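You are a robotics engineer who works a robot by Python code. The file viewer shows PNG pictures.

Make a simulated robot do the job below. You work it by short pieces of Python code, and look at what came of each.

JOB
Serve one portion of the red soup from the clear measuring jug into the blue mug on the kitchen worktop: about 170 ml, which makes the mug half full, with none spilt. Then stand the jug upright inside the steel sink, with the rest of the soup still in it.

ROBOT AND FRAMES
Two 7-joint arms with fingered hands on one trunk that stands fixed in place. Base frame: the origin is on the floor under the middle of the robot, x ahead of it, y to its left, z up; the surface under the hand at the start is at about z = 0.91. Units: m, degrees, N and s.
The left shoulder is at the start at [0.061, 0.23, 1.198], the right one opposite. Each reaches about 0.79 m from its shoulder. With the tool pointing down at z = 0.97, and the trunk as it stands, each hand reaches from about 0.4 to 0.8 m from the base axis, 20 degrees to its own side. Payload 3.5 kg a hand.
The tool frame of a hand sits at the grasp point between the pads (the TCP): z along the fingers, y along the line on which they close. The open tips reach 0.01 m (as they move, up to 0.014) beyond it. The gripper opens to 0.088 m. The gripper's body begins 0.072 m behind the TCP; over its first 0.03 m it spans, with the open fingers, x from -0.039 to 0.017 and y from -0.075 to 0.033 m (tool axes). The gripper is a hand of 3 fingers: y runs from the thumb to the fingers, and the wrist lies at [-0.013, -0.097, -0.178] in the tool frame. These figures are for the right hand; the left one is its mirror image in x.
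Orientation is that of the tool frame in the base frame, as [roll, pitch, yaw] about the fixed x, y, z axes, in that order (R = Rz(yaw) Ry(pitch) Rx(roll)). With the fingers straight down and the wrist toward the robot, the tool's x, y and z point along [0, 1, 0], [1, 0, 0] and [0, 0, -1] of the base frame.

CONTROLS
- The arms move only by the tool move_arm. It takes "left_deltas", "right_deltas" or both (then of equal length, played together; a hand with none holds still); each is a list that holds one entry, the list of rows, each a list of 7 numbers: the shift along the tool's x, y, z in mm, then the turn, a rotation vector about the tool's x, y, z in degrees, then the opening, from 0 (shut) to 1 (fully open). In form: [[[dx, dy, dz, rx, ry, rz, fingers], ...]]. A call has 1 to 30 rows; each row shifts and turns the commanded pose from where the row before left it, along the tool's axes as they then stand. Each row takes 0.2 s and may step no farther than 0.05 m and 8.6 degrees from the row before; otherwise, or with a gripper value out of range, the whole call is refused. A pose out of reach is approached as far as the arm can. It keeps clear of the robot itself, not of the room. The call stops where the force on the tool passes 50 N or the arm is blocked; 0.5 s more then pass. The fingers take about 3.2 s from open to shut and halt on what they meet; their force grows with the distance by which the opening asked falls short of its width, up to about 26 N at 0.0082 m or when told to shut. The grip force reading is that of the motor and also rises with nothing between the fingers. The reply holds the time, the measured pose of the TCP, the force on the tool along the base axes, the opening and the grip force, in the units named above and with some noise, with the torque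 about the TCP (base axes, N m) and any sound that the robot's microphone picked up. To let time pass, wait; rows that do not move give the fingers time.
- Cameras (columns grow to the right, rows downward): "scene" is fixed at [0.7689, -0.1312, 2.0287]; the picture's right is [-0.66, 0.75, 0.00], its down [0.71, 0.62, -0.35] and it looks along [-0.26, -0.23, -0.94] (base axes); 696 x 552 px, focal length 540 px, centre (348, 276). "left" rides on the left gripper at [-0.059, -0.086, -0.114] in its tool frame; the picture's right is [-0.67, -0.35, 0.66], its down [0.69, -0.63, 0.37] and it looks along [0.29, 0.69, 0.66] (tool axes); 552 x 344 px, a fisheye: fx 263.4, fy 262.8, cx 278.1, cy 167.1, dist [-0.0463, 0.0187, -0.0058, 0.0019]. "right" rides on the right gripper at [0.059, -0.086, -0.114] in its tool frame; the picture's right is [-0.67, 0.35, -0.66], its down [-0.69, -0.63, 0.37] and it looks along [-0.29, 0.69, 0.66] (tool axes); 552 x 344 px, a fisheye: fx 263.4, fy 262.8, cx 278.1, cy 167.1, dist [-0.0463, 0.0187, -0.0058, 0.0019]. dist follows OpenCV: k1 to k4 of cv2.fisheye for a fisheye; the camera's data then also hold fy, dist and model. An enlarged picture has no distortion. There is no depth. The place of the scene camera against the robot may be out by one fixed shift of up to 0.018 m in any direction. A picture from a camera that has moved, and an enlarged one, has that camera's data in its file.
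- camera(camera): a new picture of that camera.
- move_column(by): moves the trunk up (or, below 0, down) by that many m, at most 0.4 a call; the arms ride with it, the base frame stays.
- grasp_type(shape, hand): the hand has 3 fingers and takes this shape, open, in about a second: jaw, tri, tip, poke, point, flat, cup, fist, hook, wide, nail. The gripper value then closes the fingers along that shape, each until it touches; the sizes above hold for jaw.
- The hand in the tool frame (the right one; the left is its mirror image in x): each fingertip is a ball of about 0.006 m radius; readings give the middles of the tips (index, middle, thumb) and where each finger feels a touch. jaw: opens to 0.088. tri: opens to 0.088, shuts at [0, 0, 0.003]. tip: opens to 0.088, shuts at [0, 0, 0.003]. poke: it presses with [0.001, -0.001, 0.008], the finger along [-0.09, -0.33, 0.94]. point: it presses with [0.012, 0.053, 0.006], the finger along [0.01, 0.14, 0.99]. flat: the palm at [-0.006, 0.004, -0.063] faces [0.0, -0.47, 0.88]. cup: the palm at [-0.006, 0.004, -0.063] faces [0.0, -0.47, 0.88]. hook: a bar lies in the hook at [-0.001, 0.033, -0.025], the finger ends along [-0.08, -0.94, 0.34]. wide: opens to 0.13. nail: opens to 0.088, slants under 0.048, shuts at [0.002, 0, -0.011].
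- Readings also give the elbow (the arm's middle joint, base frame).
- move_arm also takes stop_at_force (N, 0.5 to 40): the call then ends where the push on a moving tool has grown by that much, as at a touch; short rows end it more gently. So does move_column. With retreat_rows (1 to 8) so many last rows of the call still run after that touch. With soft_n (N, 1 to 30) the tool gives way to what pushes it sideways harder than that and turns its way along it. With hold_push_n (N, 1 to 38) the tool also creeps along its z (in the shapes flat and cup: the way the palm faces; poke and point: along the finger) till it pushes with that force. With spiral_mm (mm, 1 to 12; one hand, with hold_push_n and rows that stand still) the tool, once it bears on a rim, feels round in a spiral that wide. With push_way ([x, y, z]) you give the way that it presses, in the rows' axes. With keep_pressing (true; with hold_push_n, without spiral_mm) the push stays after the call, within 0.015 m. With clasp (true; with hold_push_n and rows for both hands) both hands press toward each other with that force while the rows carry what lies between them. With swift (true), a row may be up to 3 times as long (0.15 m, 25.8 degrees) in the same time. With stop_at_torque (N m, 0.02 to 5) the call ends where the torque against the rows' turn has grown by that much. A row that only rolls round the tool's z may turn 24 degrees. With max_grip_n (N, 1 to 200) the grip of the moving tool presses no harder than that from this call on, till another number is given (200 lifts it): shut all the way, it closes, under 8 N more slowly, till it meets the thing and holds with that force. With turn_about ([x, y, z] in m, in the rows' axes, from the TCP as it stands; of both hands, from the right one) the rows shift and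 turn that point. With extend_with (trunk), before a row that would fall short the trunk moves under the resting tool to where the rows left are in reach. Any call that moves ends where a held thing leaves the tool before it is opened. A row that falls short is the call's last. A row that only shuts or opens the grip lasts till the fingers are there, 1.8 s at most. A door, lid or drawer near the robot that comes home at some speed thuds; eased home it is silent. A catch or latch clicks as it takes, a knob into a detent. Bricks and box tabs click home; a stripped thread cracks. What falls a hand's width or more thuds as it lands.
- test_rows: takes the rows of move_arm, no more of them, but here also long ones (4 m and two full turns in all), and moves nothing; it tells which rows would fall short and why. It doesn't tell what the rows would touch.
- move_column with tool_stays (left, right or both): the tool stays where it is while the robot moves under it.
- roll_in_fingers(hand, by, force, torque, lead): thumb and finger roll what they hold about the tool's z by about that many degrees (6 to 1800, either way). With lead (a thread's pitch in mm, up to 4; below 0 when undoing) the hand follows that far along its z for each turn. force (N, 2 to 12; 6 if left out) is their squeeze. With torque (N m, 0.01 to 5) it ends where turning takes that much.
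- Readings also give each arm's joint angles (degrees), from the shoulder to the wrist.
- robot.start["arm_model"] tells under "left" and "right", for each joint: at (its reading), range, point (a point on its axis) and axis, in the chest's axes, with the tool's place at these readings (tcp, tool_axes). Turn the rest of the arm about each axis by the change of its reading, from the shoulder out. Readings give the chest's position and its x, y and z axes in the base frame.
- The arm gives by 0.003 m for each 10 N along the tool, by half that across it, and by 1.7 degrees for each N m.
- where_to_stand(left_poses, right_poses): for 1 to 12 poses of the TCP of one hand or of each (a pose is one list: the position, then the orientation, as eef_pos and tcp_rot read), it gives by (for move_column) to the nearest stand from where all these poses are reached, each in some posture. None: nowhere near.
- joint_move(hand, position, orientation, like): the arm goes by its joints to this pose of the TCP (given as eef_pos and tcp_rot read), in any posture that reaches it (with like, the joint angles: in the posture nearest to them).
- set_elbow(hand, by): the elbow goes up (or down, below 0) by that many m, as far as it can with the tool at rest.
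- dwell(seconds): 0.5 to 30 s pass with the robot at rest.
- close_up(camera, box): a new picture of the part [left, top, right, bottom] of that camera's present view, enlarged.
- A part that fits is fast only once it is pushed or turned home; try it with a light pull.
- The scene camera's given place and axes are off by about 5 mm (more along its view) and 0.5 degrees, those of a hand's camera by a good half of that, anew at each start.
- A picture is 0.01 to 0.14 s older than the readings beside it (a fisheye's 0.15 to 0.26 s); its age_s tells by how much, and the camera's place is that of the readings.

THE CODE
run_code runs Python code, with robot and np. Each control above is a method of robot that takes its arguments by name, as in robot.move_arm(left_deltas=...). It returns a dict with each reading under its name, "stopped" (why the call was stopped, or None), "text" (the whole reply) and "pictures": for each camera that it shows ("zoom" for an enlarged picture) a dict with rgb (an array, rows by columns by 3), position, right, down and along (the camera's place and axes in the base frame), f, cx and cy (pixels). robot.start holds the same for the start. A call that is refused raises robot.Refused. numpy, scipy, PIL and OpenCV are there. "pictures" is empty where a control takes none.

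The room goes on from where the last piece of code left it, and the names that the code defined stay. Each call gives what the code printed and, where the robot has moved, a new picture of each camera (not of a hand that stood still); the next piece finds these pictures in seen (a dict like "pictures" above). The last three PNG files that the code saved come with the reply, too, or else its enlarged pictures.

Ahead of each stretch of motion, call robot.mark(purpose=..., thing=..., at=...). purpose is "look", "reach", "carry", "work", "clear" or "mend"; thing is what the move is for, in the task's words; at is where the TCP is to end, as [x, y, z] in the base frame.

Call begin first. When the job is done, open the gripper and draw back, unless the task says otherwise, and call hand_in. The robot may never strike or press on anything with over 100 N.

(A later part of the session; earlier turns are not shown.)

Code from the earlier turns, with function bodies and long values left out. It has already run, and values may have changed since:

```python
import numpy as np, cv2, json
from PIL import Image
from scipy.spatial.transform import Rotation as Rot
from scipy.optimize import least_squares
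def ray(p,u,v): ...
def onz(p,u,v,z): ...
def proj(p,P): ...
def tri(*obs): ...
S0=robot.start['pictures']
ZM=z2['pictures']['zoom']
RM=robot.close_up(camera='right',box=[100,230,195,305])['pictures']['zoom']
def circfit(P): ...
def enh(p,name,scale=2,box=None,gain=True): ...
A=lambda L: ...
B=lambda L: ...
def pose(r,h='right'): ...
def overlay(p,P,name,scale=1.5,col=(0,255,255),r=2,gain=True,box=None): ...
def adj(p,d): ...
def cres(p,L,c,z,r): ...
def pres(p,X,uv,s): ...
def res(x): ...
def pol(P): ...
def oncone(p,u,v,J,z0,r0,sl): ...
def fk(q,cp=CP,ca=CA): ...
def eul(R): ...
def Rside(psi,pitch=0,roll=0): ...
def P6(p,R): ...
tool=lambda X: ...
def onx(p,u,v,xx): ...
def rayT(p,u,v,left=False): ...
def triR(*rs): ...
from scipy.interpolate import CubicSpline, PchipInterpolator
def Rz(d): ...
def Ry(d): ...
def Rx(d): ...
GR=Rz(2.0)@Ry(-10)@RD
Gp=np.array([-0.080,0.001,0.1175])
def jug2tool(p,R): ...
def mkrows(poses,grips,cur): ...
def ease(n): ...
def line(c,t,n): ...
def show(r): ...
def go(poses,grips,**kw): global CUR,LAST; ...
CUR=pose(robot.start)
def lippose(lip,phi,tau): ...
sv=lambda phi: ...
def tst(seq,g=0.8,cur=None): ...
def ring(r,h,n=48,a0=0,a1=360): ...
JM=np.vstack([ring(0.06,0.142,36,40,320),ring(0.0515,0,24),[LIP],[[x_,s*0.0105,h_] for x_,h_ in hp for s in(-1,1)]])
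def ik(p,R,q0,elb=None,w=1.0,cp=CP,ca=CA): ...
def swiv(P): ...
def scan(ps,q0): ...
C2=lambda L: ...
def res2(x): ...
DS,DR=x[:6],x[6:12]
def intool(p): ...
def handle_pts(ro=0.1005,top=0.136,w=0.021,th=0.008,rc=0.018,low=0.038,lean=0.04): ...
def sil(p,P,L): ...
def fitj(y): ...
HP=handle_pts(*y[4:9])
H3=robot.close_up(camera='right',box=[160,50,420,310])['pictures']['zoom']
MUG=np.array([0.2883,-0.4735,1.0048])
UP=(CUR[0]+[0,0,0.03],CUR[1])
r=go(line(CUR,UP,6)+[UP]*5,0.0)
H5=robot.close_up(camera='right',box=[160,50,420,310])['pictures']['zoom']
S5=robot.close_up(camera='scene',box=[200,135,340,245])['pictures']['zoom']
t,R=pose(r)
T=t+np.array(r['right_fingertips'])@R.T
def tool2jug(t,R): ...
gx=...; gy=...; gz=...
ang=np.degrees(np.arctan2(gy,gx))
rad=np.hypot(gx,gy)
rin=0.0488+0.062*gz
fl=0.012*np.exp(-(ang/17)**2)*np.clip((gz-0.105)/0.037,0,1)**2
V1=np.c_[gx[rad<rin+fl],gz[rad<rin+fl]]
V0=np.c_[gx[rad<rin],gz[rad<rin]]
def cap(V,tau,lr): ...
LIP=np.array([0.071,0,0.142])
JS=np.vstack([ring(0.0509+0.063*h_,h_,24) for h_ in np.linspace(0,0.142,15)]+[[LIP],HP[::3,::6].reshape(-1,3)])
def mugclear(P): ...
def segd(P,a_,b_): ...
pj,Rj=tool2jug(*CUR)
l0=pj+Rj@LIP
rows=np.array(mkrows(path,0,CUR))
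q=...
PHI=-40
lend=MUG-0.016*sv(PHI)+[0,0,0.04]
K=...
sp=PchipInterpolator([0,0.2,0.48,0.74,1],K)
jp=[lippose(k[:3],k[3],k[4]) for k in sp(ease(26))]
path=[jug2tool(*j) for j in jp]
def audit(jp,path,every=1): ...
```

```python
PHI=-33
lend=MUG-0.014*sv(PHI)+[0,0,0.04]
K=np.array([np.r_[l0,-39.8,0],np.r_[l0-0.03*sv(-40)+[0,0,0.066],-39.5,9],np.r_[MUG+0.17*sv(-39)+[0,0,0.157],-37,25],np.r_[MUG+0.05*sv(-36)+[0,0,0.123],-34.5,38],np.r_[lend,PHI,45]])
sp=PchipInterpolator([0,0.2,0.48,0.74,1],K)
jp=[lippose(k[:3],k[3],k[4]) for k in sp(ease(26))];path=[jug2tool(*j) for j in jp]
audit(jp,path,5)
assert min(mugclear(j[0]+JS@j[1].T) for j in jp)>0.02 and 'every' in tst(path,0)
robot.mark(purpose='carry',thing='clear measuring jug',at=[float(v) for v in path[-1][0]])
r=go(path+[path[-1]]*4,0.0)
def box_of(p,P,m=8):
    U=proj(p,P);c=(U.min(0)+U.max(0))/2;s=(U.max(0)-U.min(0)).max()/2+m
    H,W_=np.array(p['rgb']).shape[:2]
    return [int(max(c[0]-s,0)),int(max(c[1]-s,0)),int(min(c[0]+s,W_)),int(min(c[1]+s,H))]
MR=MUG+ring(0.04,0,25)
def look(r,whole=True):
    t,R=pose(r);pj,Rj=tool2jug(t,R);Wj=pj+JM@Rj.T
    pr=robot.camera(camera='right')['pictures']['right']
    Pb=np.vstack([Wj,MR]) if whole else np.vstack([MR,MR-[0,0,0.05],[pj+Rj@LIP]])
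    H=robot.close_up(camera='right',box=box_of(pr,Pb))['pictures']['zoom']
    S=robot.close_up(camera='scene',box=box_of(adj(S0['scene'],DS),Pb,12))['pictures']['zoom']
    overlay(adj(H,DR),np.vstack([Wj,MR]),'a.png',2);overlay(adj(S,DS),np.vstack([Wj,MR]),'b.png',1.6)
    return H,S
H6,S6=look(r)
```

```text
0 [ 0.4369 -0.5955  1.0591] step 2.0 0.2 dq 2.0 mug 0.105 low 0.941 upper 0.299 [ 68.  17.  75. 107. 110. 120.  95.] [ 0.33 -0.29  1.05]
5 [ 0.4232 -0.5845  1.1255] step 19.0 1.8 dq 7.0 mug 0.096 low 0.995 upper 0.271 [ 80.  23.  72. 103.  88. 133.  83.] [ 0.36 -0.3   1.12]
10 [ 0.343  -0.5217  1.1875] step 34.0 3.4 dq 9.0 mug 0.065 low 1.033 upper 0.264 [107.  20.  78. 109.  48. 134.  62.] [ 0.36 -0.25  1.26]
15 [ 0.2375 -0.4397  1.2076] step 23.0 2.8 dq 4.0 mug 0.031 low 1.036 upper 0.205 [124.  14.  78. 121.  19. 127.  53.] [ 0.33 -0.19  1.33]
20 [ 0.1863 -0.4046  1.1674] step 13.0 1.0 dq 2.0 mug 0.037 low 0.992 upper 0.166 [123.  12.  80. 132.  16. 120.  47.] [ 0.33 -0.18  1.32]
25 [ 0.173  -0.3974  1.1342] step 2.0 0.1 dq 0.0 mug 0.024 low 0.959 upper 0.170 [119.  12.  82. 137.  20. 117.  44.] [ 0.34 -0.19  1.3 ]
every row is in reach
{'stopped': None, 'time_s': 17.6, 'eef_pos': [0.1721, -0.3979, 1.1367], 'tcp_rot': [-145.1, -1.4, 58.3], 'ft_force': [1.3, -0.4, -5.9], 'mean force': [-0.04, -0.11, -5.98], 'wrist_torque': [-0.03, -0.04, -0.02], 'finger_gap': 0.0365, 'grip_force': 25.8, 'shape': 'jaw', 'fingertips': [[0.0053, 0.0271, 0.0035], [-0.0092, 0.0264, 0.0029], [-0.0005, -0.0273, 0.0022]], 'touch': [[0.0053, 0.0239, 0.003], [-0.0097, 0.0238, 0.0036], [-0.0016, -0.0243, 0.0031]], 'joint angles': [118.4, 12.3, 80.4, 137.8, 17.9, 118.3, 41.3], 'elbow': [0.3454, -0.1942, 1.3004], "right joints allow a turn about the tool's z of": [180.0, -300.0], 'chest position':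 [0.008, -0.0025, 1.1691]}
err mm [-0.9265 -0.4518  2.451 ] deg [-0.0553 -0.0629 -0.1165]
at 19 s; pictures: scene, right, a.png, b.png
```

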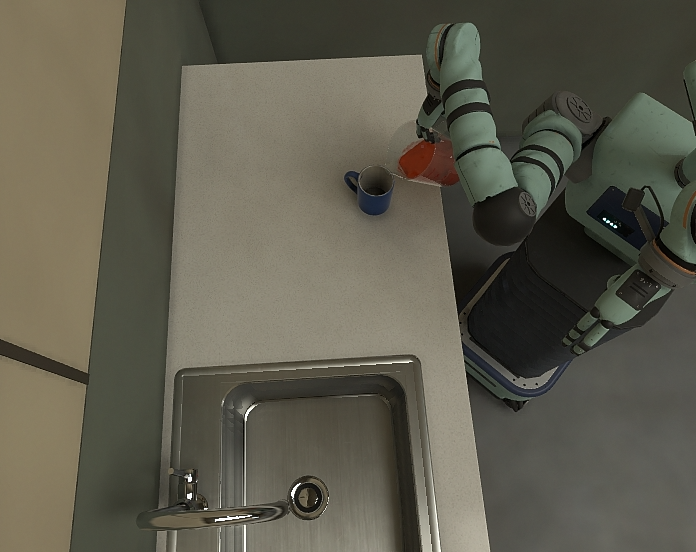

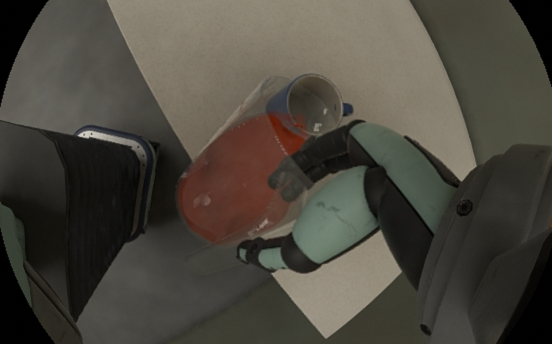

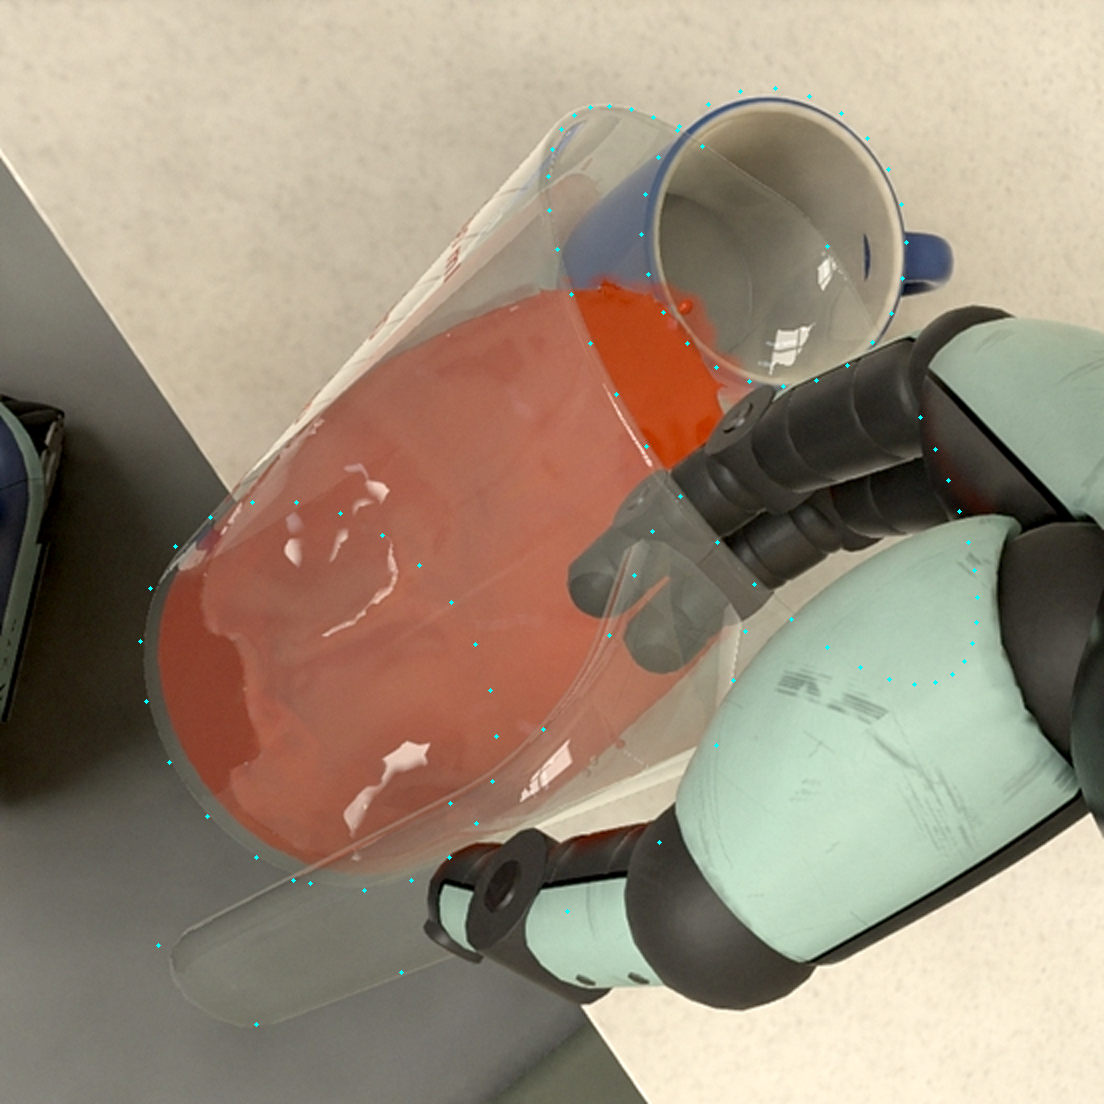

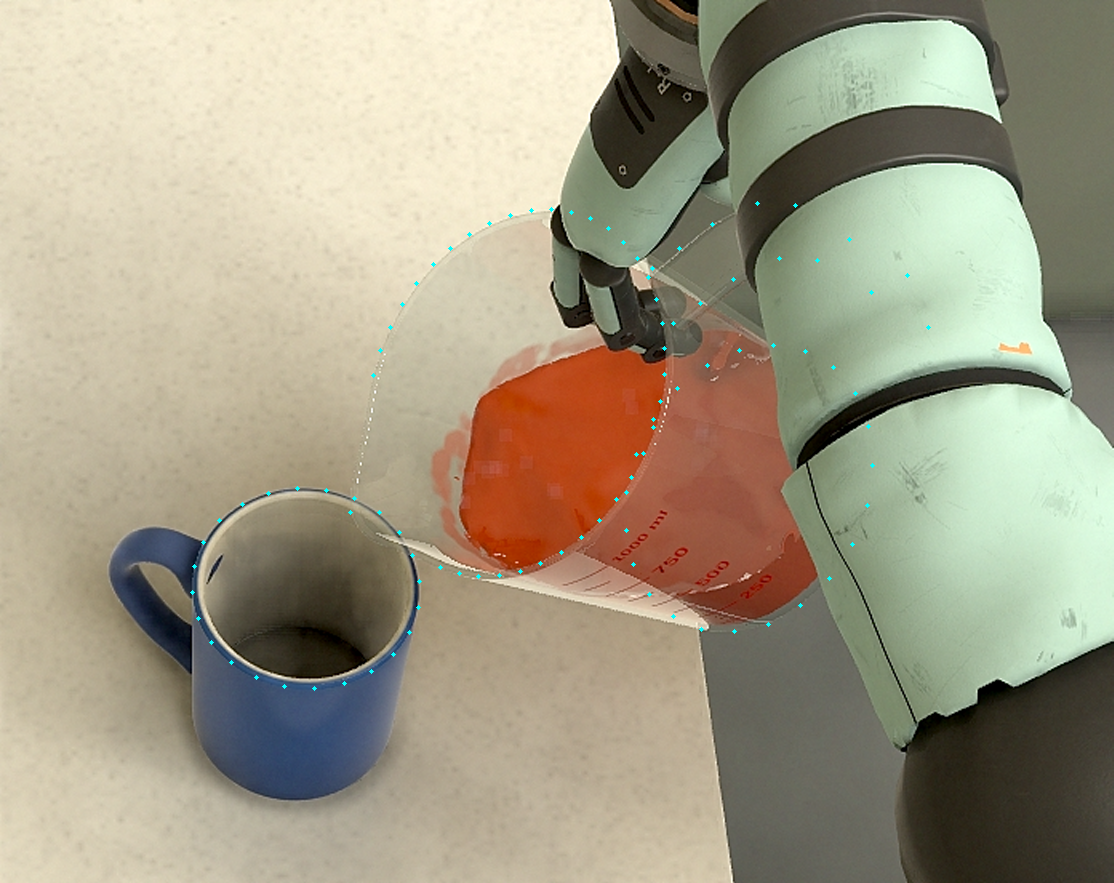

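```python
fl_r=[(240,176),(270,170),(300,174),(328,194),(343,235),(335,272),(310,305),(275,330),(245,340)]
fl_s=[(320,290),(345,277),(375,273),(410,279),(438,294),(452,308)]
for z in (0.912,0.916,0.92,0.924): print(z,circfit([onz(adj(RM,DR),*uv,z) for uv in fl_r]),[round(float(np.linalg.norm(onz(adj(ZM,DS),*uv,z)[:2]-MUG[:2])),4) for uv in fl_s])
in_r=[(325,138),(375,153),(404,188),(411,230),(397,280),(355,328),(280,355),(232,345),(200,315),(192,270),(205,212),(255,160)]
print(circfit([onz(adj(RM,DR),*uv,1.003) for uv in in_r]))
BOX=[338,140,452,230]
SP=robot.close_up(camera='scene',box=BOX)['pictures']['zoom']
ZL_=np.arange(0.918,1.0,0.0005)
def redmask(p):
    im=cv2.GaussianBlur(np.array(p['rgb']).astype(np.float32),(3,3),0)
    return (im[...,0]>1.9*im[...,1])&(im[...,0]>22)
COL=[np.round(proj(adj(SP,DS),np.array([np.r_[MUG[:2],z]+(0.0338+0.02*(z-0.918))*sv(hd) for z in ZL_]))).astype(int) for hd in range(215,262,5)]
def level(p):
    m=redmask(p);out=[]
    for U in COL:
        s=m[U[:,1],U[:,0]].astype(float)*2-1;cs=np.cumsum(s)
        out.append(ZL_[np.argmax(cs)] if cs.max()>0 else 0.918)
    return float(np.median(out))
def vol(z): hh=z-0.918;return np.pi*(0.0343+0.01*hh)**2*hh*1e6
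poly=proj(adj(SP,DS),np.array([np.r_[MUG[:2],0.911]+u*sv(PHI)+v*sv(PHI+90) for u,v in ((-0.045,-0.01),(-0.13,-0.01),(-0.13,0.05),(-0.045,0.05))])).astype(np.int32)
SM=cv2.fillPoly(np.zeros(SP['rgb'].shape[:2],np.uint8),[poly],1).astype(bool)
print(level(SP),(redmask(SP)&SM).sum(),vol(1.0048),vol(0.962))
overlay(adj(SP,DS),MR,'a.png',1.5)
im=np.array(SP['rgb']).copy();im[redmask(SP)]=(255,0,255);im[SM]//=2
for U in COL: im[U[:,1],U[:,0]]=(0,255,0)
Image.fromarray(im).save('a.png')
t,R=pose(r);pj,Rj=tool2jug(t,R);print('lip model',pj+Rj@LIP,'tri',tri((adj(S6,DS),355/1.6,497/1.6),(adj(H6,DR),828/2,247/2)))
mh=[(770,96),(840,118),(890,175),(905,255),(892,320),(700,118),(660,165),(648,235),(660,290)]
print(circfit([onz(adj(H6,DR),u/2,v/2,1.004) for u,v in mh]))
for tau in (45,48,52,56,60,64):
    print(tau,[round(mugclear((lambda j:j[0]+JS@j[1].T)(lippose(MUG-0.011*sv(PHI)+[0,0,hh],PHI,tau))),4) for hh in (0.015,0.02,0.025,0.03)])
```

```text
0.912 (array([ 0.2891, -0.4739]), np.float64(0.0342), np.float64(0.00021)) [0.035, 0.0362, 0.0366, 0.0369, 0.0368, 0.0364]
0.916 (array([ 0.2886, -0.4734]), np.float64(0.0339), np.float64(0.0002)) [0.0332, 0.0341, 0.0344, 0.0347, 0.0349, 0.0348]
0.92 (array([ 0.2881, -0.4728]), np.float64(0.0337), np.float64(0.0002)) [0.0315, 0.032, 0.0321, 0.0325, 0.0331, 0.0333]
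0.924 (array([ 0.2875, -0.4723]), np.float64(0.0334), np.float64(0.0002)) [0.0299, 0.03, 0.0298, 0.0304, 0.0313, 0.0319]
(array([ 0.2884, -0.4739]), np.float64(0.0367), np.float64(0.00037))
0.918 0 337.2600805154213 166.82540098468363
lip model [ 0.2756 -0.4666  1.0474] tri (array([ 0.2741, -0.4659,  1.0525]), [0.0014116073234600463, 0.001411607323459977])
(array([ 0.2878, -0.4751]), np.float64(0.0394), np.float64(0.00044))
45 [np.float64(0.0032), np.float64(0.0079), np.float64(0.0111), np.float64(0.0145)]
48 [np.float64(0.005), np.float64(0.0096), np.float64(0.0131), np.float64(0.0166)]
52 [np.float64(0.0072), np.float64(0.012), np.float64(0.0157), np.float64(0.0195)]
56 [np.float64(0.0095), np.float64(0.0143), np.float64(0.0184), np.float64(0.0224)]
60 [np.float64(0.0118), np.float64(0.0166), np.float64(0.0211), np.float64(0.0252)]
64 [np.float64(0.014), np.float64(0.0189), np.float64(0.0237), np.float64(0.028)]
at 23 s; pictures: a.png
```

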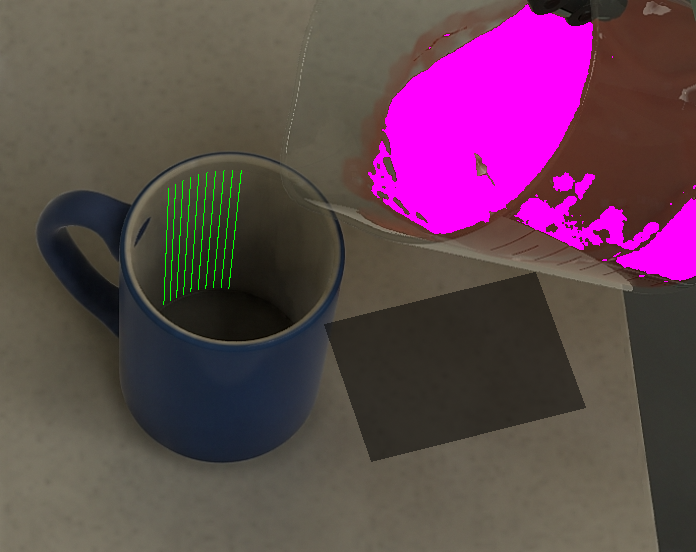

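```python
MUG=np.array([0.288,-0.4741,1.0048])
def redmask(p):
    im=cv2.GaussianBlur(np.array(p['rgb']).astype(np.float32),(3,3),0)
    return (im[...,0]>1.8*im[...,1])&(im[...,0]>14)
COL=COL[:7]
def ptool(tau,hh,back=0.010): return jug2tool(*lippose(MUG-back*sv(PHI)+[0,0,hh],PHI,tau))
prof=PchipInterpolator([0,2,6,10,14,18],[[45,0.04,0.014],[46.3,0.036,0.013],[52,0.022,0.0105],[57,0.017,0.010],[60.3,0.016,0.010],[62,0.016,0.010]])
tip=[ptool(*prof(i)) for i in range(1,19)]
def backpath(tau): return [ptool(tau+(46-tau)*s,0.016+0.016*s*s) for s in (0.1,0.28,0.5,0.72,0.88,0.97,1)]
print(tst(tip+[ptool(66,0.016)]+backpath(66),0))
def qgo(poses):
    global CUR,LAST
    LAST=robot.move_arm(right_deltas=[mkrows(poses,0.0,CUR)]);CUR=poses[-1] if LAST['stopped'] is None else pose(LAST)
    print('t',LAST['time_s'],LAST['stopped'],LAST['right_ft_force'],LAST.get('right_mean force'));return LAST
robot.mark(purpose='work',thing='pour the red soup into the blue mug',at=[float(v) for v in tip[-1][0]])
r=qgo(tip);tau=62;frames=[];vs=[];since=0
for i in range(26):
    p=robot.close_up(camera='scene',box=BOX)['pictures']['zoom'];frames.append(p)
    v=vol(level(p));vs.append(v);since+=1;spill=int((redmask(p)&SM).sum())
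    d=(vs[-1]-vs[-3])/2 if len(vs)>2 else (vs[-1]-vs[-2] if len(vs)>1 else 12)
    print(i,tau,round(v),round(d,1),spill)
    if v+1.5*max(d,0)>=168 or spill>25 or r['stopped']: break
    if since>=3 and d<2.0:
        if v>=160 or v<20 or tau>=66: break
        dt=float(np.clip((175-v)/20,0.7,2));r=qgo([ptool(tau+dt*s,0.016) for s in ease(3)]);tau+=dt;since=0
bp=backpath(tau);r=qgo(bp+[bp[-1]]*8)
p=robot.close_up(camera='scene',box=BOX)['pictures']['zoom'];frames.append(p);print('end',level(p),vol(level(p)))
sel=[frames[k] for k in np.unique(np.linspace(0,len(frames)-1,min(len(frames),9)).round().astype(int))]
ims=[np.clip(np.array(f['rgb'])[60:480,90:560]*2.0,0,255).astype(np.uint8) for f in sel];ims+=[ims[0]*0]*(-len(ims)%3)
Image.fromarray(np.vstack([np.hstack(ims[k:k+3]) for k in range(0,len(ims),3)])).save('c.png')
show(r);H7,S7=look(r,False)
```

```text
every row is in reach
t 29.8 None [0.6, -0.1, -4.8] None
0 62 26 12 0
1 62 35 9.3 0
2 62 37 5.6 0
3 62 47 5.6 0
4 62 52 7.5 0
5 62 52 2.8 0
6 62 58 2.8 0
7 62 62 4.7 0
8 62 63 2.8 0
9 62 63 0.9 0
t 35.8 None [0.0, 0.0, -5.4] None
10 64.0 75 5.7 0
11 64.0 86 11.3 0
12 64.0 86 5.7 0
13 64.0 94 3.8 0
14 64.0 94 3.8 0
15 64.0 96 1.0 0
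t 40.2 None [0.4, 0.0, -4.5] None
16 66.0 113 9.5 0
17 66.0 119 11.5 0
18 66.0 126 6.7 0
19 66.0 128 4.8 0
20 66.0 132 2.9 0
21 66.0 136 3.8 0
22 66.0 136 1.9 0
t 46.9 None [-0.6, -0.4, -3.8] [0.2, -0.05, -4.03]
end 0.954999999999996 139.72022620219758
{'stopped': None, 'time_s': 46.9, 'eef_pos': [0.1756, -0.4003, 1.1315], 'tcp_rot': [-143.7, -1.2, 58.2], 'ft_force': [-0.6, -0.4, -3.8], 'mean force': [0.2, -0.05, -4.03], 'wrist_torque': [-0.01, 0.02, -0.06], 'finger_gap': 0.0362, 'grip_force': 25.7, 'shape': 'jaw', 'fingertips': [[0.006, 0.0259, 0.0034], [-0.0086, 0.0276, 0.0036], [0.0006, -0.0272, 0.0034]], 'touch': [[0.0063, 0.0226, 0.0028], [-0.0088, 0.0241, 0.0036], [0.0001, -0.0235, 0.0027]], 'joint angles': [116.2, 12.5, 81.4, 136.8, 18.2, 119.7, 41.1], 'elbow': [0.3501, -0.1939, 1.29], "right joints allow a turn about the tool's z of": [180.0, -310.0], 'chest position': [0.0081, -0.0024, 1.1691]}
at 48 s; pictures: scene, right, c.png, a.png, b.png
```

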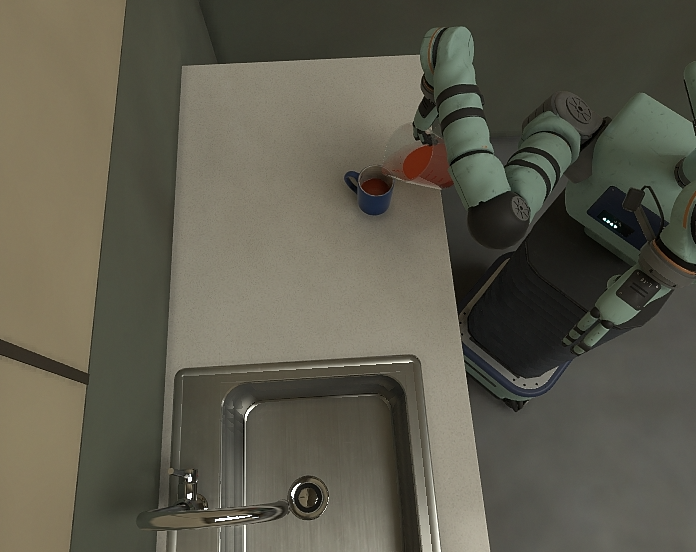

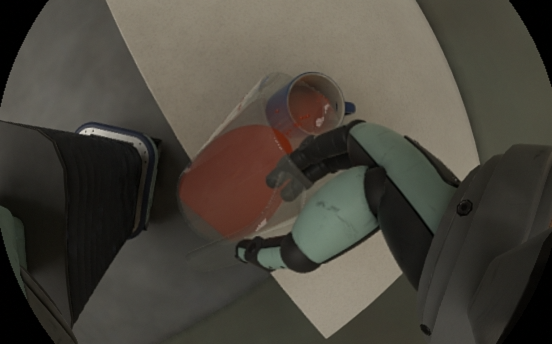

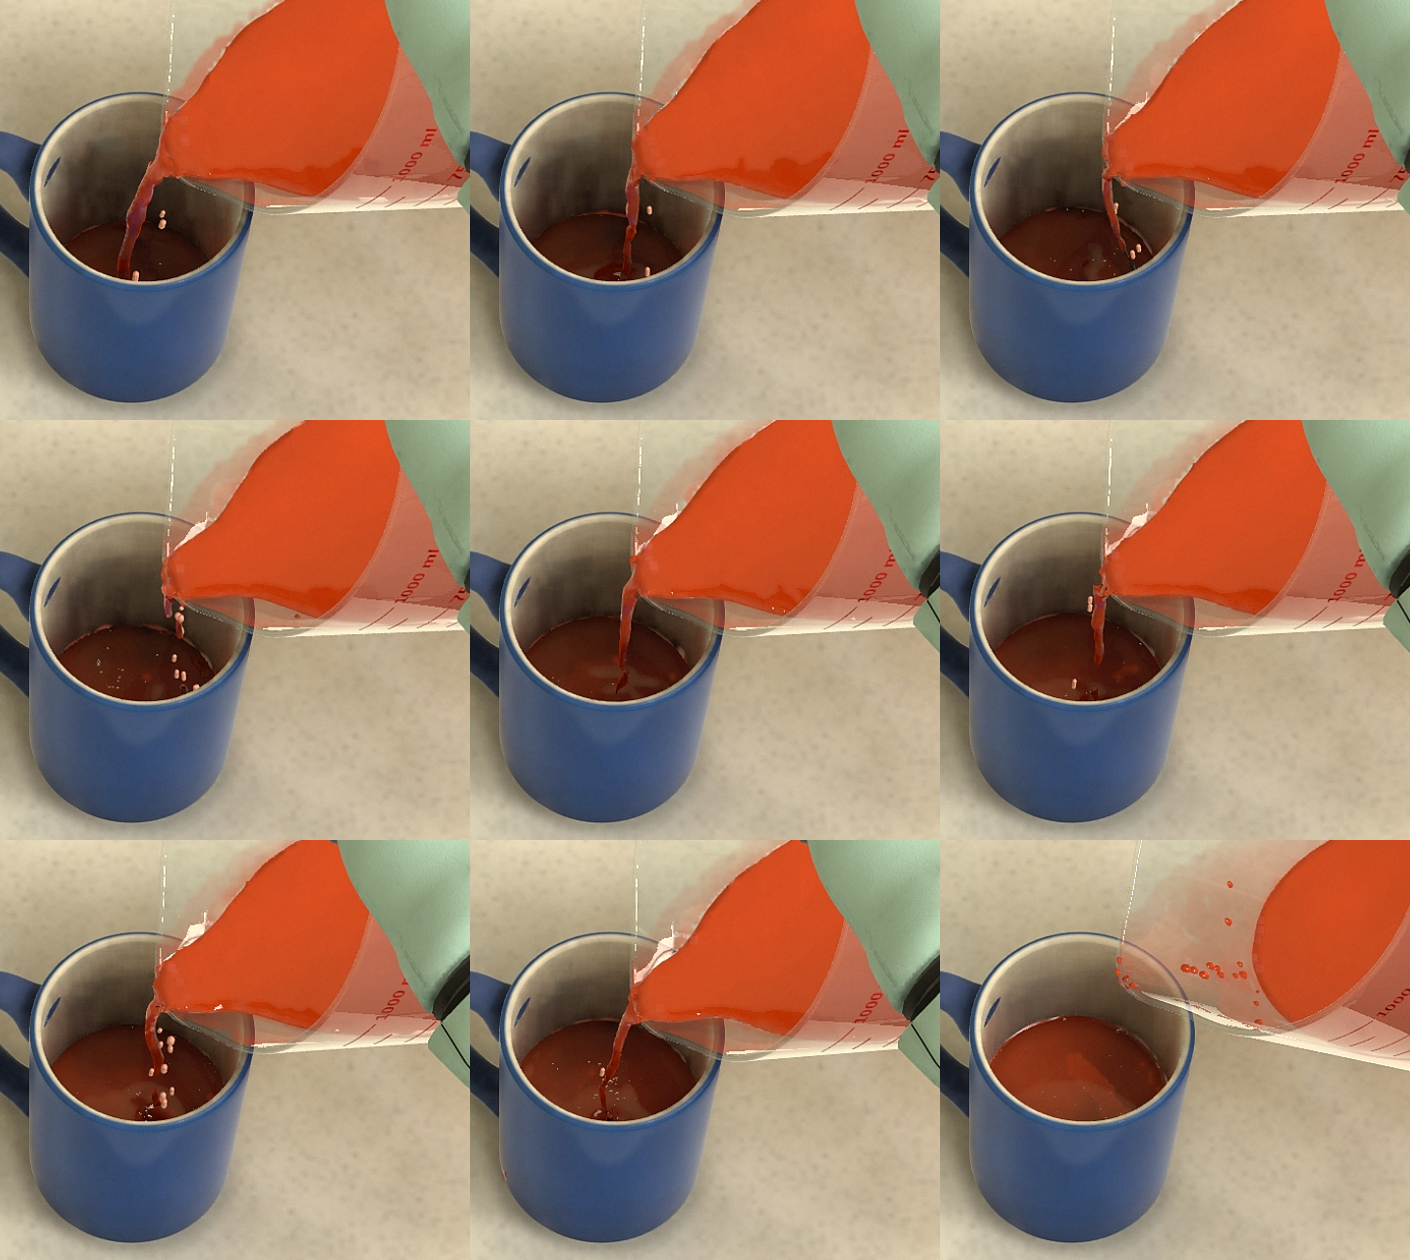

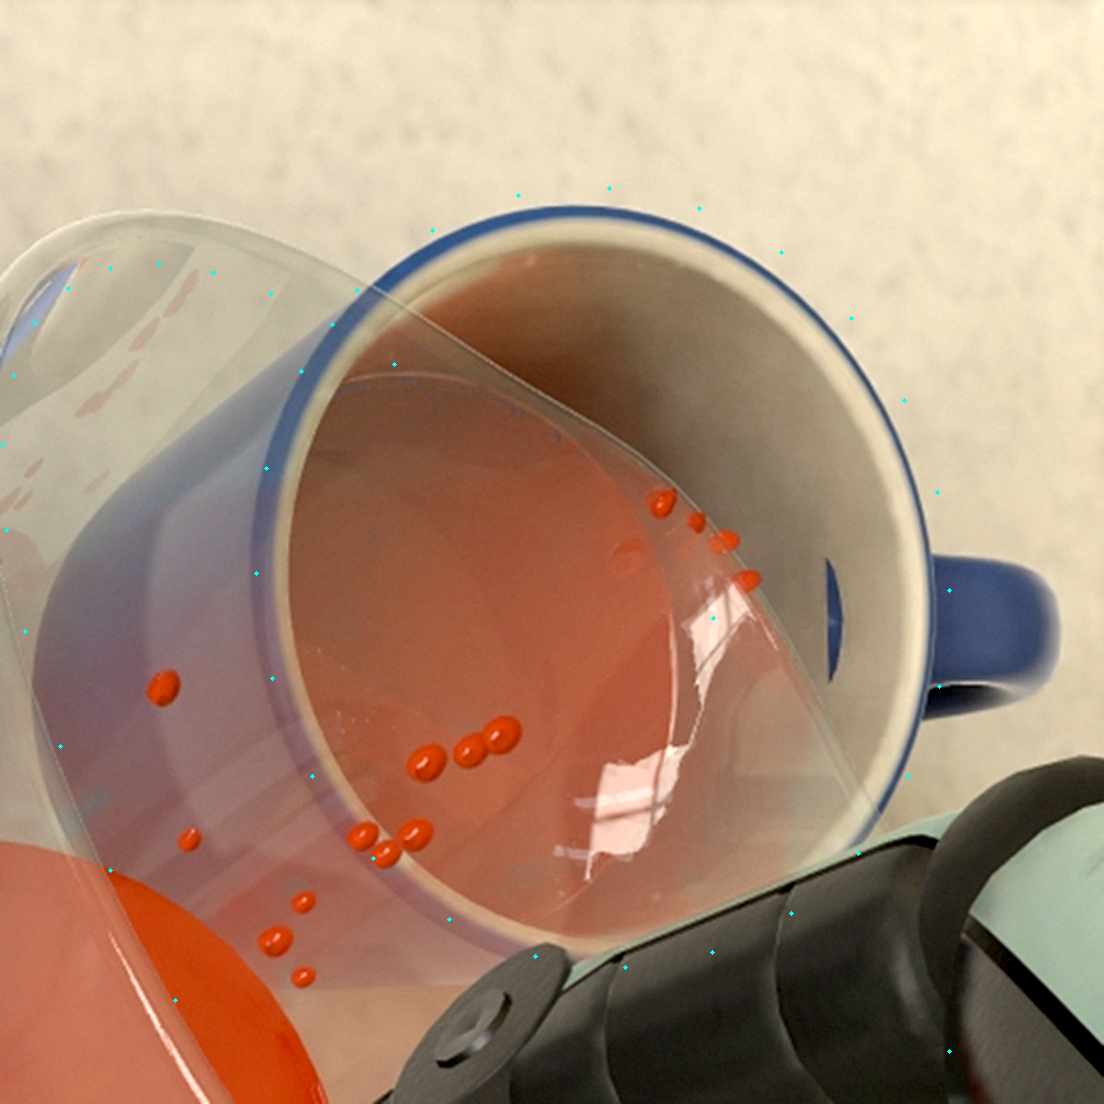

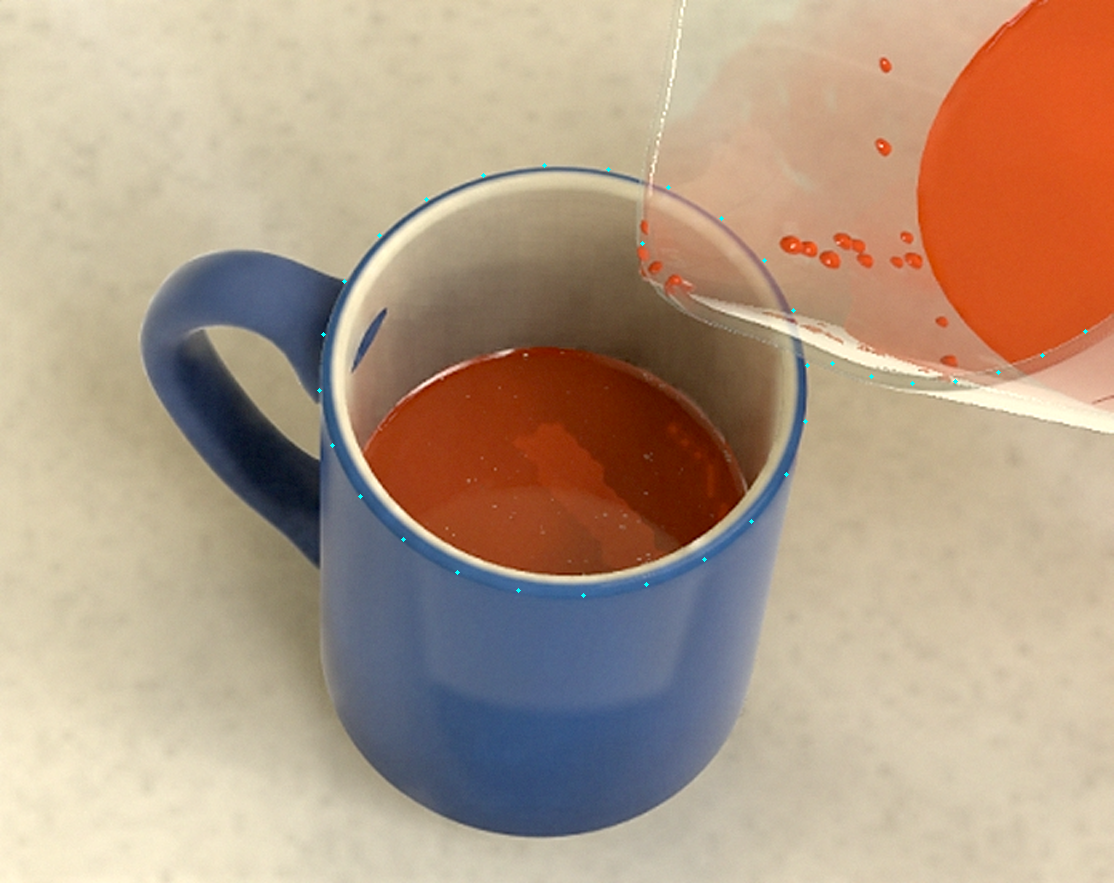

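```python
r=LAST=robot.dwell(seconds=3);show(r);print(r.get('left_mean force'))
H8,S8=look(r,True)
lq_s=[(372,436),(400,402),(440,373),(490,354),(545,348),(600,355),(660,383),(710,425),(742,478)]
lq_h=[(350,380),(410,373),(480,387),(550,424),(610,480),(655,550),(674,630),(675,700)]
rm_h=[(575,205),(700,232),(810,312),(890,425),(932,570),(922,715),(880,810),(450,232),(340,320),(275,430),(250,560),(268,700)]
rm_s=[(555,166),(640,177),(720,218),(790,310),(806,380),(320,385),(340,290),(400,217),(480,177)]
print('rim',circfit([onz(adj(S7,DS),u/1.6,v/1.6,1.0035) for u,v in rm_s]),circfit([onz(adj(H7,DR),u/2,v/2,1.0035) for u,v in rm_h]))
cs_=circfit([onz(adj(S7,DS),u/1.6,v/1.6,1.0035) for u,v in rm_s])[0];ch_=circfit([onz(adj(H7,DR),u/2,v/2,1.0035) for u,v in rm_h])[0]
for z in (0.95,0.953,0.956,0.959,0.962):
    print(z,round(vol(z)),np.array([np.linalg.norm(onz(adj(S7,DS),u/1.6,v/1.6,z)[:2]-cs_) for u,v in lq_s]),np.array([np.linalg.norm(onz(adj(H7,DR),u/2,v/2,z)[:2]-ch_) for u,v in lq_h]))
```

```text
{'stopped': None, 'time_s': 50.6, 'eef_pos': [0.1756, -0.4003, 1.1315], 'tcp_rot': [-143.7, -1.2, 58.2], 'ft_force': [0.8, 0.1, -4.2], 'mean force': [-0.09, -0.01, -4.08], 'wrist_torque': [0.04, 0.04, 0.01], 'finger_gap': 0.0362, 'grip_force': 26.3, 'shape': 'jaw', 'fingertips': [[0.006, 0.0259, 0.0034], [-0.0086, 0.0276, 0.0036], [0.0006, -0.0272, 0.0034]], 'touch': [[0.0051, 0.0227, 0.0038], [-0.0085, 0.0241, 0.003], [0.0, -0.024, 0.0023]], 'joint angles': [116.2, 12.5, 81.4, 136.8, 18.2, 119.7, 41.1], 'elbow': [0.3501, -0.1939, 1.29], 'chest position': [0.008, -0.0024, 1.1691]}
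[-0.02, 0.02, 0.05]
rim (array([ 0.2876, -0.4741]), np.float64(0.0397), np.float64(0.0001)) (array([ 0.2869, -0.4731]), np.float64(0.0396), np.float64(0.0002))
0.95 120 [0.0352 0.0357 0.0362 0.0364 0.0365 0.0365 0.0359 0.0357 0.0356] [0.035  0.0356 0.0359 0.0363 0.0368 0.0375 0.0371 0.0368]
0.953 132 [0.0344 0.0346 0.0348 0.0348 0.0348 0.0348 0.0343 0.0345 0.0348] [0.0345 0.0348 0.0348 0.0349 0.0352 0.0358 0.0354 0.0353]
0.956 144 [0.0337 0.0335 0.0333 0.0332 0.033  0.0331 0.0328 0.0333 0.0341] [0.0341 0.0341 0.0337 0.0335 0.0336 0.0341 0.0338 0.0337]
0.959 155 [0.033  0.0325 0.032  0.0315 0.0313 0.0313 0.0313 0.0322 0.0335] [0.0337 0.0334 0.0327 0.0321 0.032  0.0324 0.0321 0.0322]
0.962 167 [0.0324 0.0315 0.0306 0.0299 0.0295 0.0296 0.0298 0.0312 0.033 ] [0.0333 0.0327 0.0317 0.0308 0.0305 0.0307 0.0305 0.0306]
at 52 s; pictures: scene, a.png, b.png
```

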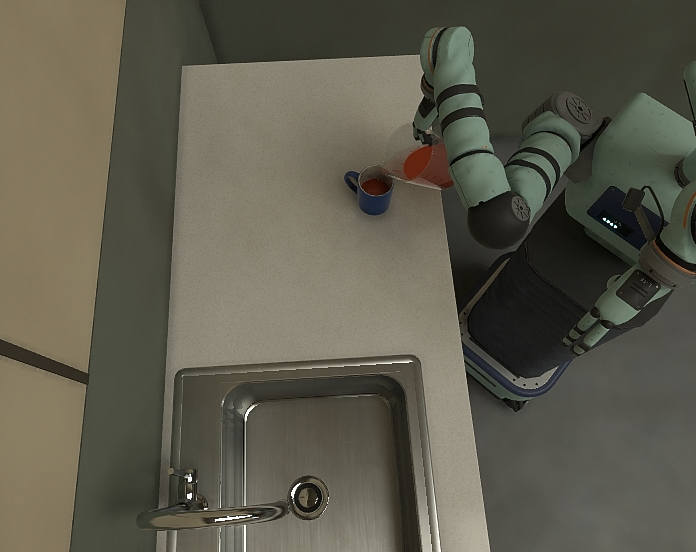

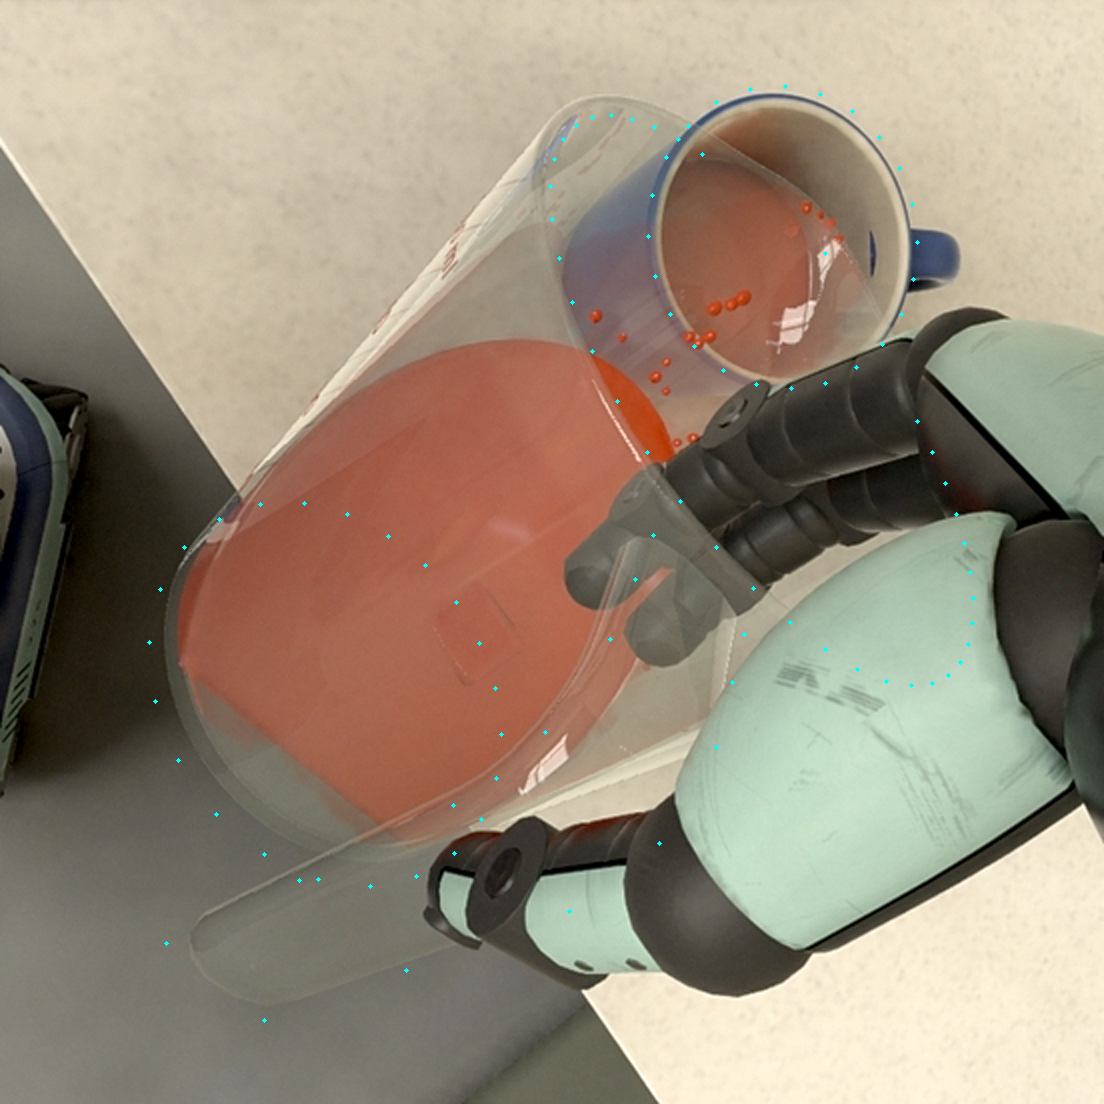

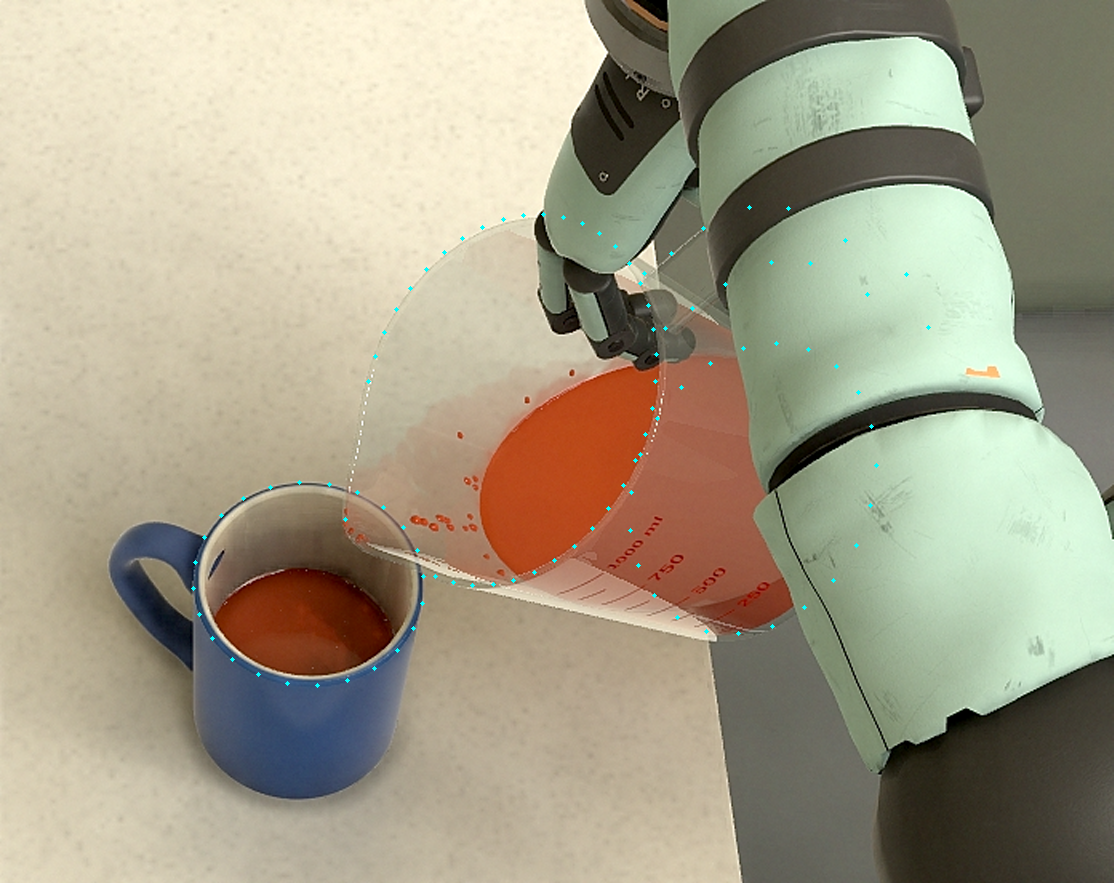

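```python
def fitpose(obs,p0,R0,prior=(0.01,0.15)):
    # obs: (picture, pixel list, kind)
    def f(d):
        p=p0+d[:3];R=Rot.from_rotvec(d[3:]).as_matrix()@R0;e=list(d[:3]/prior[0])+list(d[3:]/prior[1])
        for pic,L,kind in obs:
            if kind=='handle': e+=list(np.array(sil(pic,p+HP@R.T,L))/1.5);continue
            if kind=='side':
                U=proj(pic,p+np.vstack([ring(0.0505,0.002,180),ring(0.0592,0.14,180)])@R.T).astype(np.float32);hl=cv2.convexHull(U)
                e+=[cv2.pointPolygonTest(hl,(float(u),float(v)),True)/1.5 for u,v in L];continue
            U=proj(pic,p+(ring(0.0598,0.1425,1500) if kind=='rim' else ring(0.0505,0.001,1500))@R.T)
            e+=[np.linalg.norm(U-uv,axis=1).min()/1.5 for uv in np.array(L)]
        return np.array(e)
    sc=np.r_[[.01]*3,[.1]*3]
    s=least_squares(lambda d:f((d-1)*sc),np.ones(6),diff_step=2e-3);d=(s.x-1)*sc
    print('cost',round(s.cost,1),len(s.fun));return p0+d[:3],Rot.from_rotvec(d[3:]).as_matrix()@R0
C16=lambda L:[(u/1.6,v/1.6) for u,v in L]
h8=adj(H8,DR);h8['position']=h8['position']+np.r_[cs_-ch_,0];s8=adj(S8,DS)
obs=[(h8,C2([(650,103),(605,95),(565,108),(538,145),(532,190),(545,265),(575,350),(610,420)]),'rim'),
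(h8,C2([(182,560),(165,610),(168,680),(195,752),(245,812),(310,850)]),'base'),
(h8,C2([(230,903),(300,870),(380,832),(320,993),(390,968),(500,765),(560,690),(600,600)]),'handle'),
(h8,C2([(470,215),(400,295),(320,388),(260,462)]),'side'),
(s8,C16([(520,217),(470,235),(425,275),(392,322),(663,400),(648,470),(610,528),(560,568),(490,588)]),'rim'),
(s8,C16([(730,641),(765,632),(790,616)]),'base'),(s8,C16([(560,608),(640,625),(700,638)]),'side')]
t,R=pose(r);pj0,Rj0=tool2jug(t,R);pj,Rj=fitpose(obs,pj0,Rj0)
print('shift',pj-pj0,'rot in jug frame',np.degrees(Rot.from_matrix(Rj0.T@Rj).as_rotvec()),'ZYX',Rot.from_matrix(Rj).as_euler('ZYX',degrees=True),'lip',pj+Rj@LIP,pj0+Rj0@LIP)
print('tips in jug',(t+np.array(r['right_fingertips'])@R.T-pj)@Rj)
def hit_in(pic,u,v,pj,Rj):
    o,d=ray(pic,u,v);ts=np.linspace(0.05,1.6,31001);P=o+ts[:,None]*d;Q=(P-pj)@Rj
    ins=(np.hypot(Q[:,0],Q[:,1])<0.0488+0.062*Q[:,2])&(Q[:,2]>0.002)&(Q[:,2]<0.16)
    return P[np.nonzero(ins)[0][-1]]
zs1=[hit_in(h8,*uv,pj,Rj)[2] for uv in C2([(420,358),(520,339),(590,353),(645,397),(672,450)])]
zs2=[hit_in(h8,*uv,pj,Rj)[2] for uv in C2([(215,695),(275,745),(340,797)])]
zs3=[hit_in(s8,*uv,pj,Rj)[2] for uv in C16([(620,368),(560,395),(510,435),(481,495),(490,548)])]
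print(np.array(zs1),np.array(zs2),np.array(zs3))
VV=np.c_[gx[rad<rin],gy[rad<rin],gz[rad<rin]];zz=VV@Rj[2]+pj[2]
print([(zz<np.mean(z_)).sum()/1000 for z_ in (zs1,zs2,zs3)])
overlay(h8,pj+JM@Rj.T,'a.png',1.5)
Z=robot.close_up(camera='scene',box=[330,120,500,260])['pictures']['zoom'];enh(Z,'b.png',1.5)
```

```text
cost 29.2 47
shift [ 0.0052 -0.0021 -0.0019] rot in jug frame [-1.0768 -2.6656  3.2747] ZYX [-28.8596  43.6024   1.804 ] lip [ 0.2836 -0.4635  1.0444] [ 0.277  -0.4682  1.0392]
tips in jug [[-0.0534  0.0079  0.1188]
 [-0.052  -0.0068  0.1185]
 [-0.1062  0.0038  0.1119]]
[1.0144 1.0149 1.0152 1.0149 1.0148] [1.0155 1.0155 1.0153] [1.0108 1.0107 1.0116 1.0126 1.0144]
[np.float64(262.754), np.float64(268.757), np.float64(234.404)]
at 52 s; pictures: a.png, b.png
```

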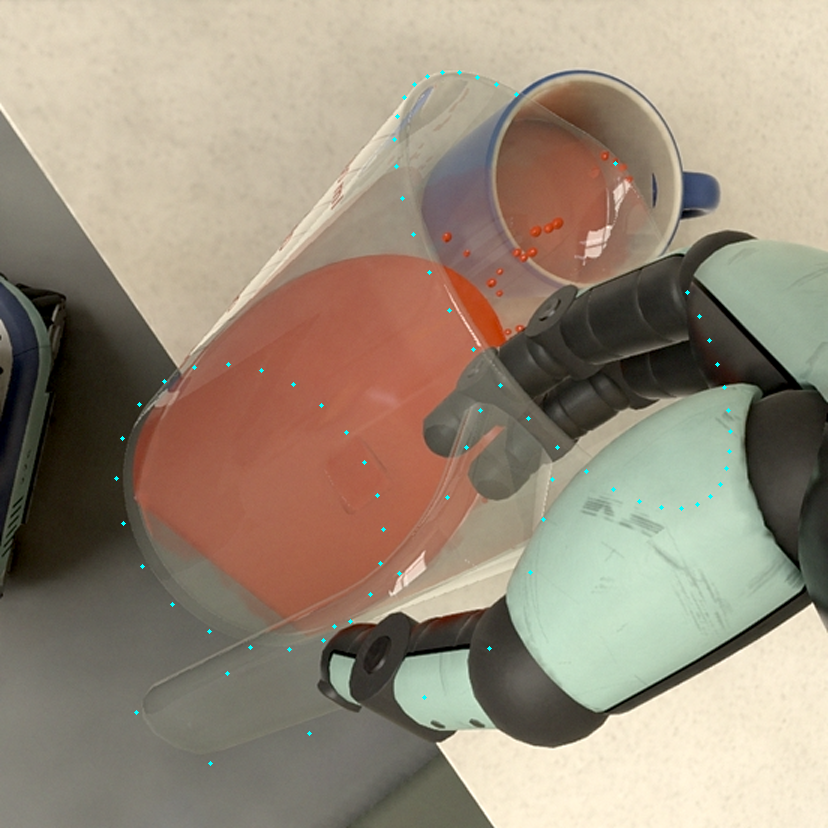

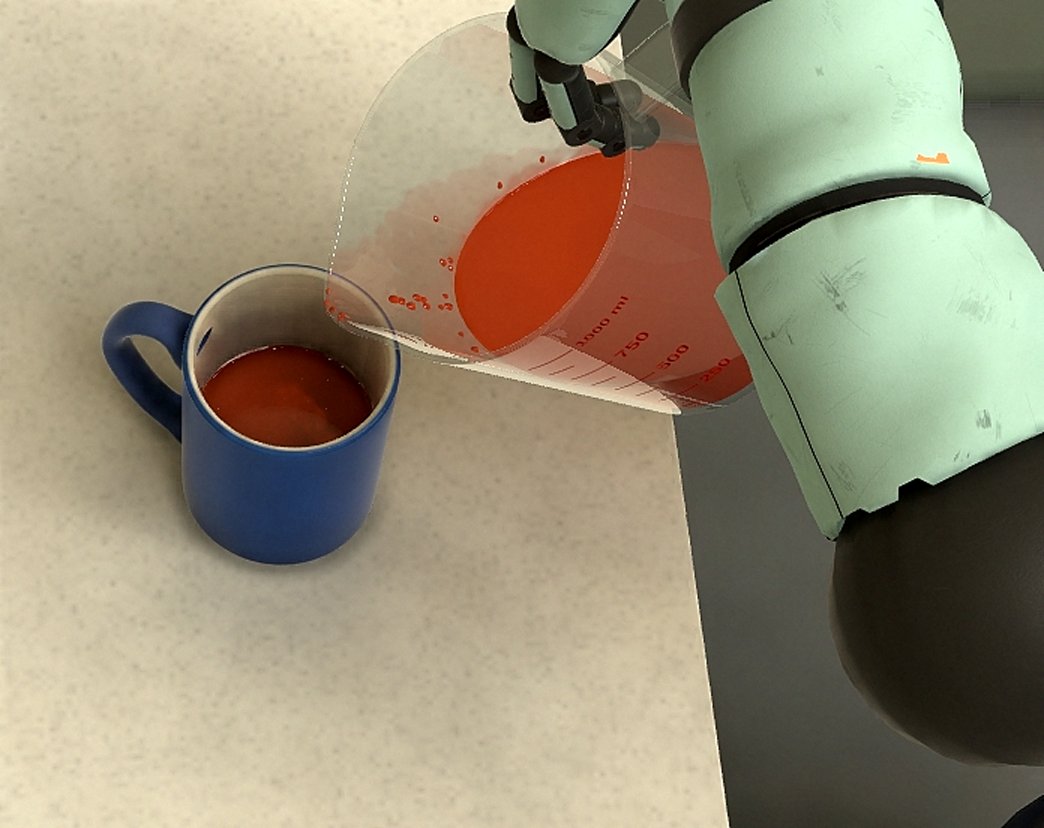

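```python
def crop(p,box,name,sc=4):
    im=np.array(p['rgb']).astype(np.float32)[box[1]:box[3],box[0]:box[2]]
    lo,hi=np.percentile(im,[1,99.5]);im=np.clip((im-lo)/(hi-lo),0,1)*255
    im=cv2.resize(im,None,fx=sc,fy=sc,interpolation=cv2.INTER_CUBIC);im=im+1.2*(im-cv2.GaussianBlur(im,(0,0),8))
    Image.fromarray(np.clip(im,0,255).astype(np.uint8)).save(name)
crop(H8,[70,30,470,510],'a.png',2.5);crop(H3,[40,70,400,450],'b.png',3)
print(H8['f'],H3['f'])
```

```text
553.0 438.9
at 52 s; pictures: a.png, b.png
```

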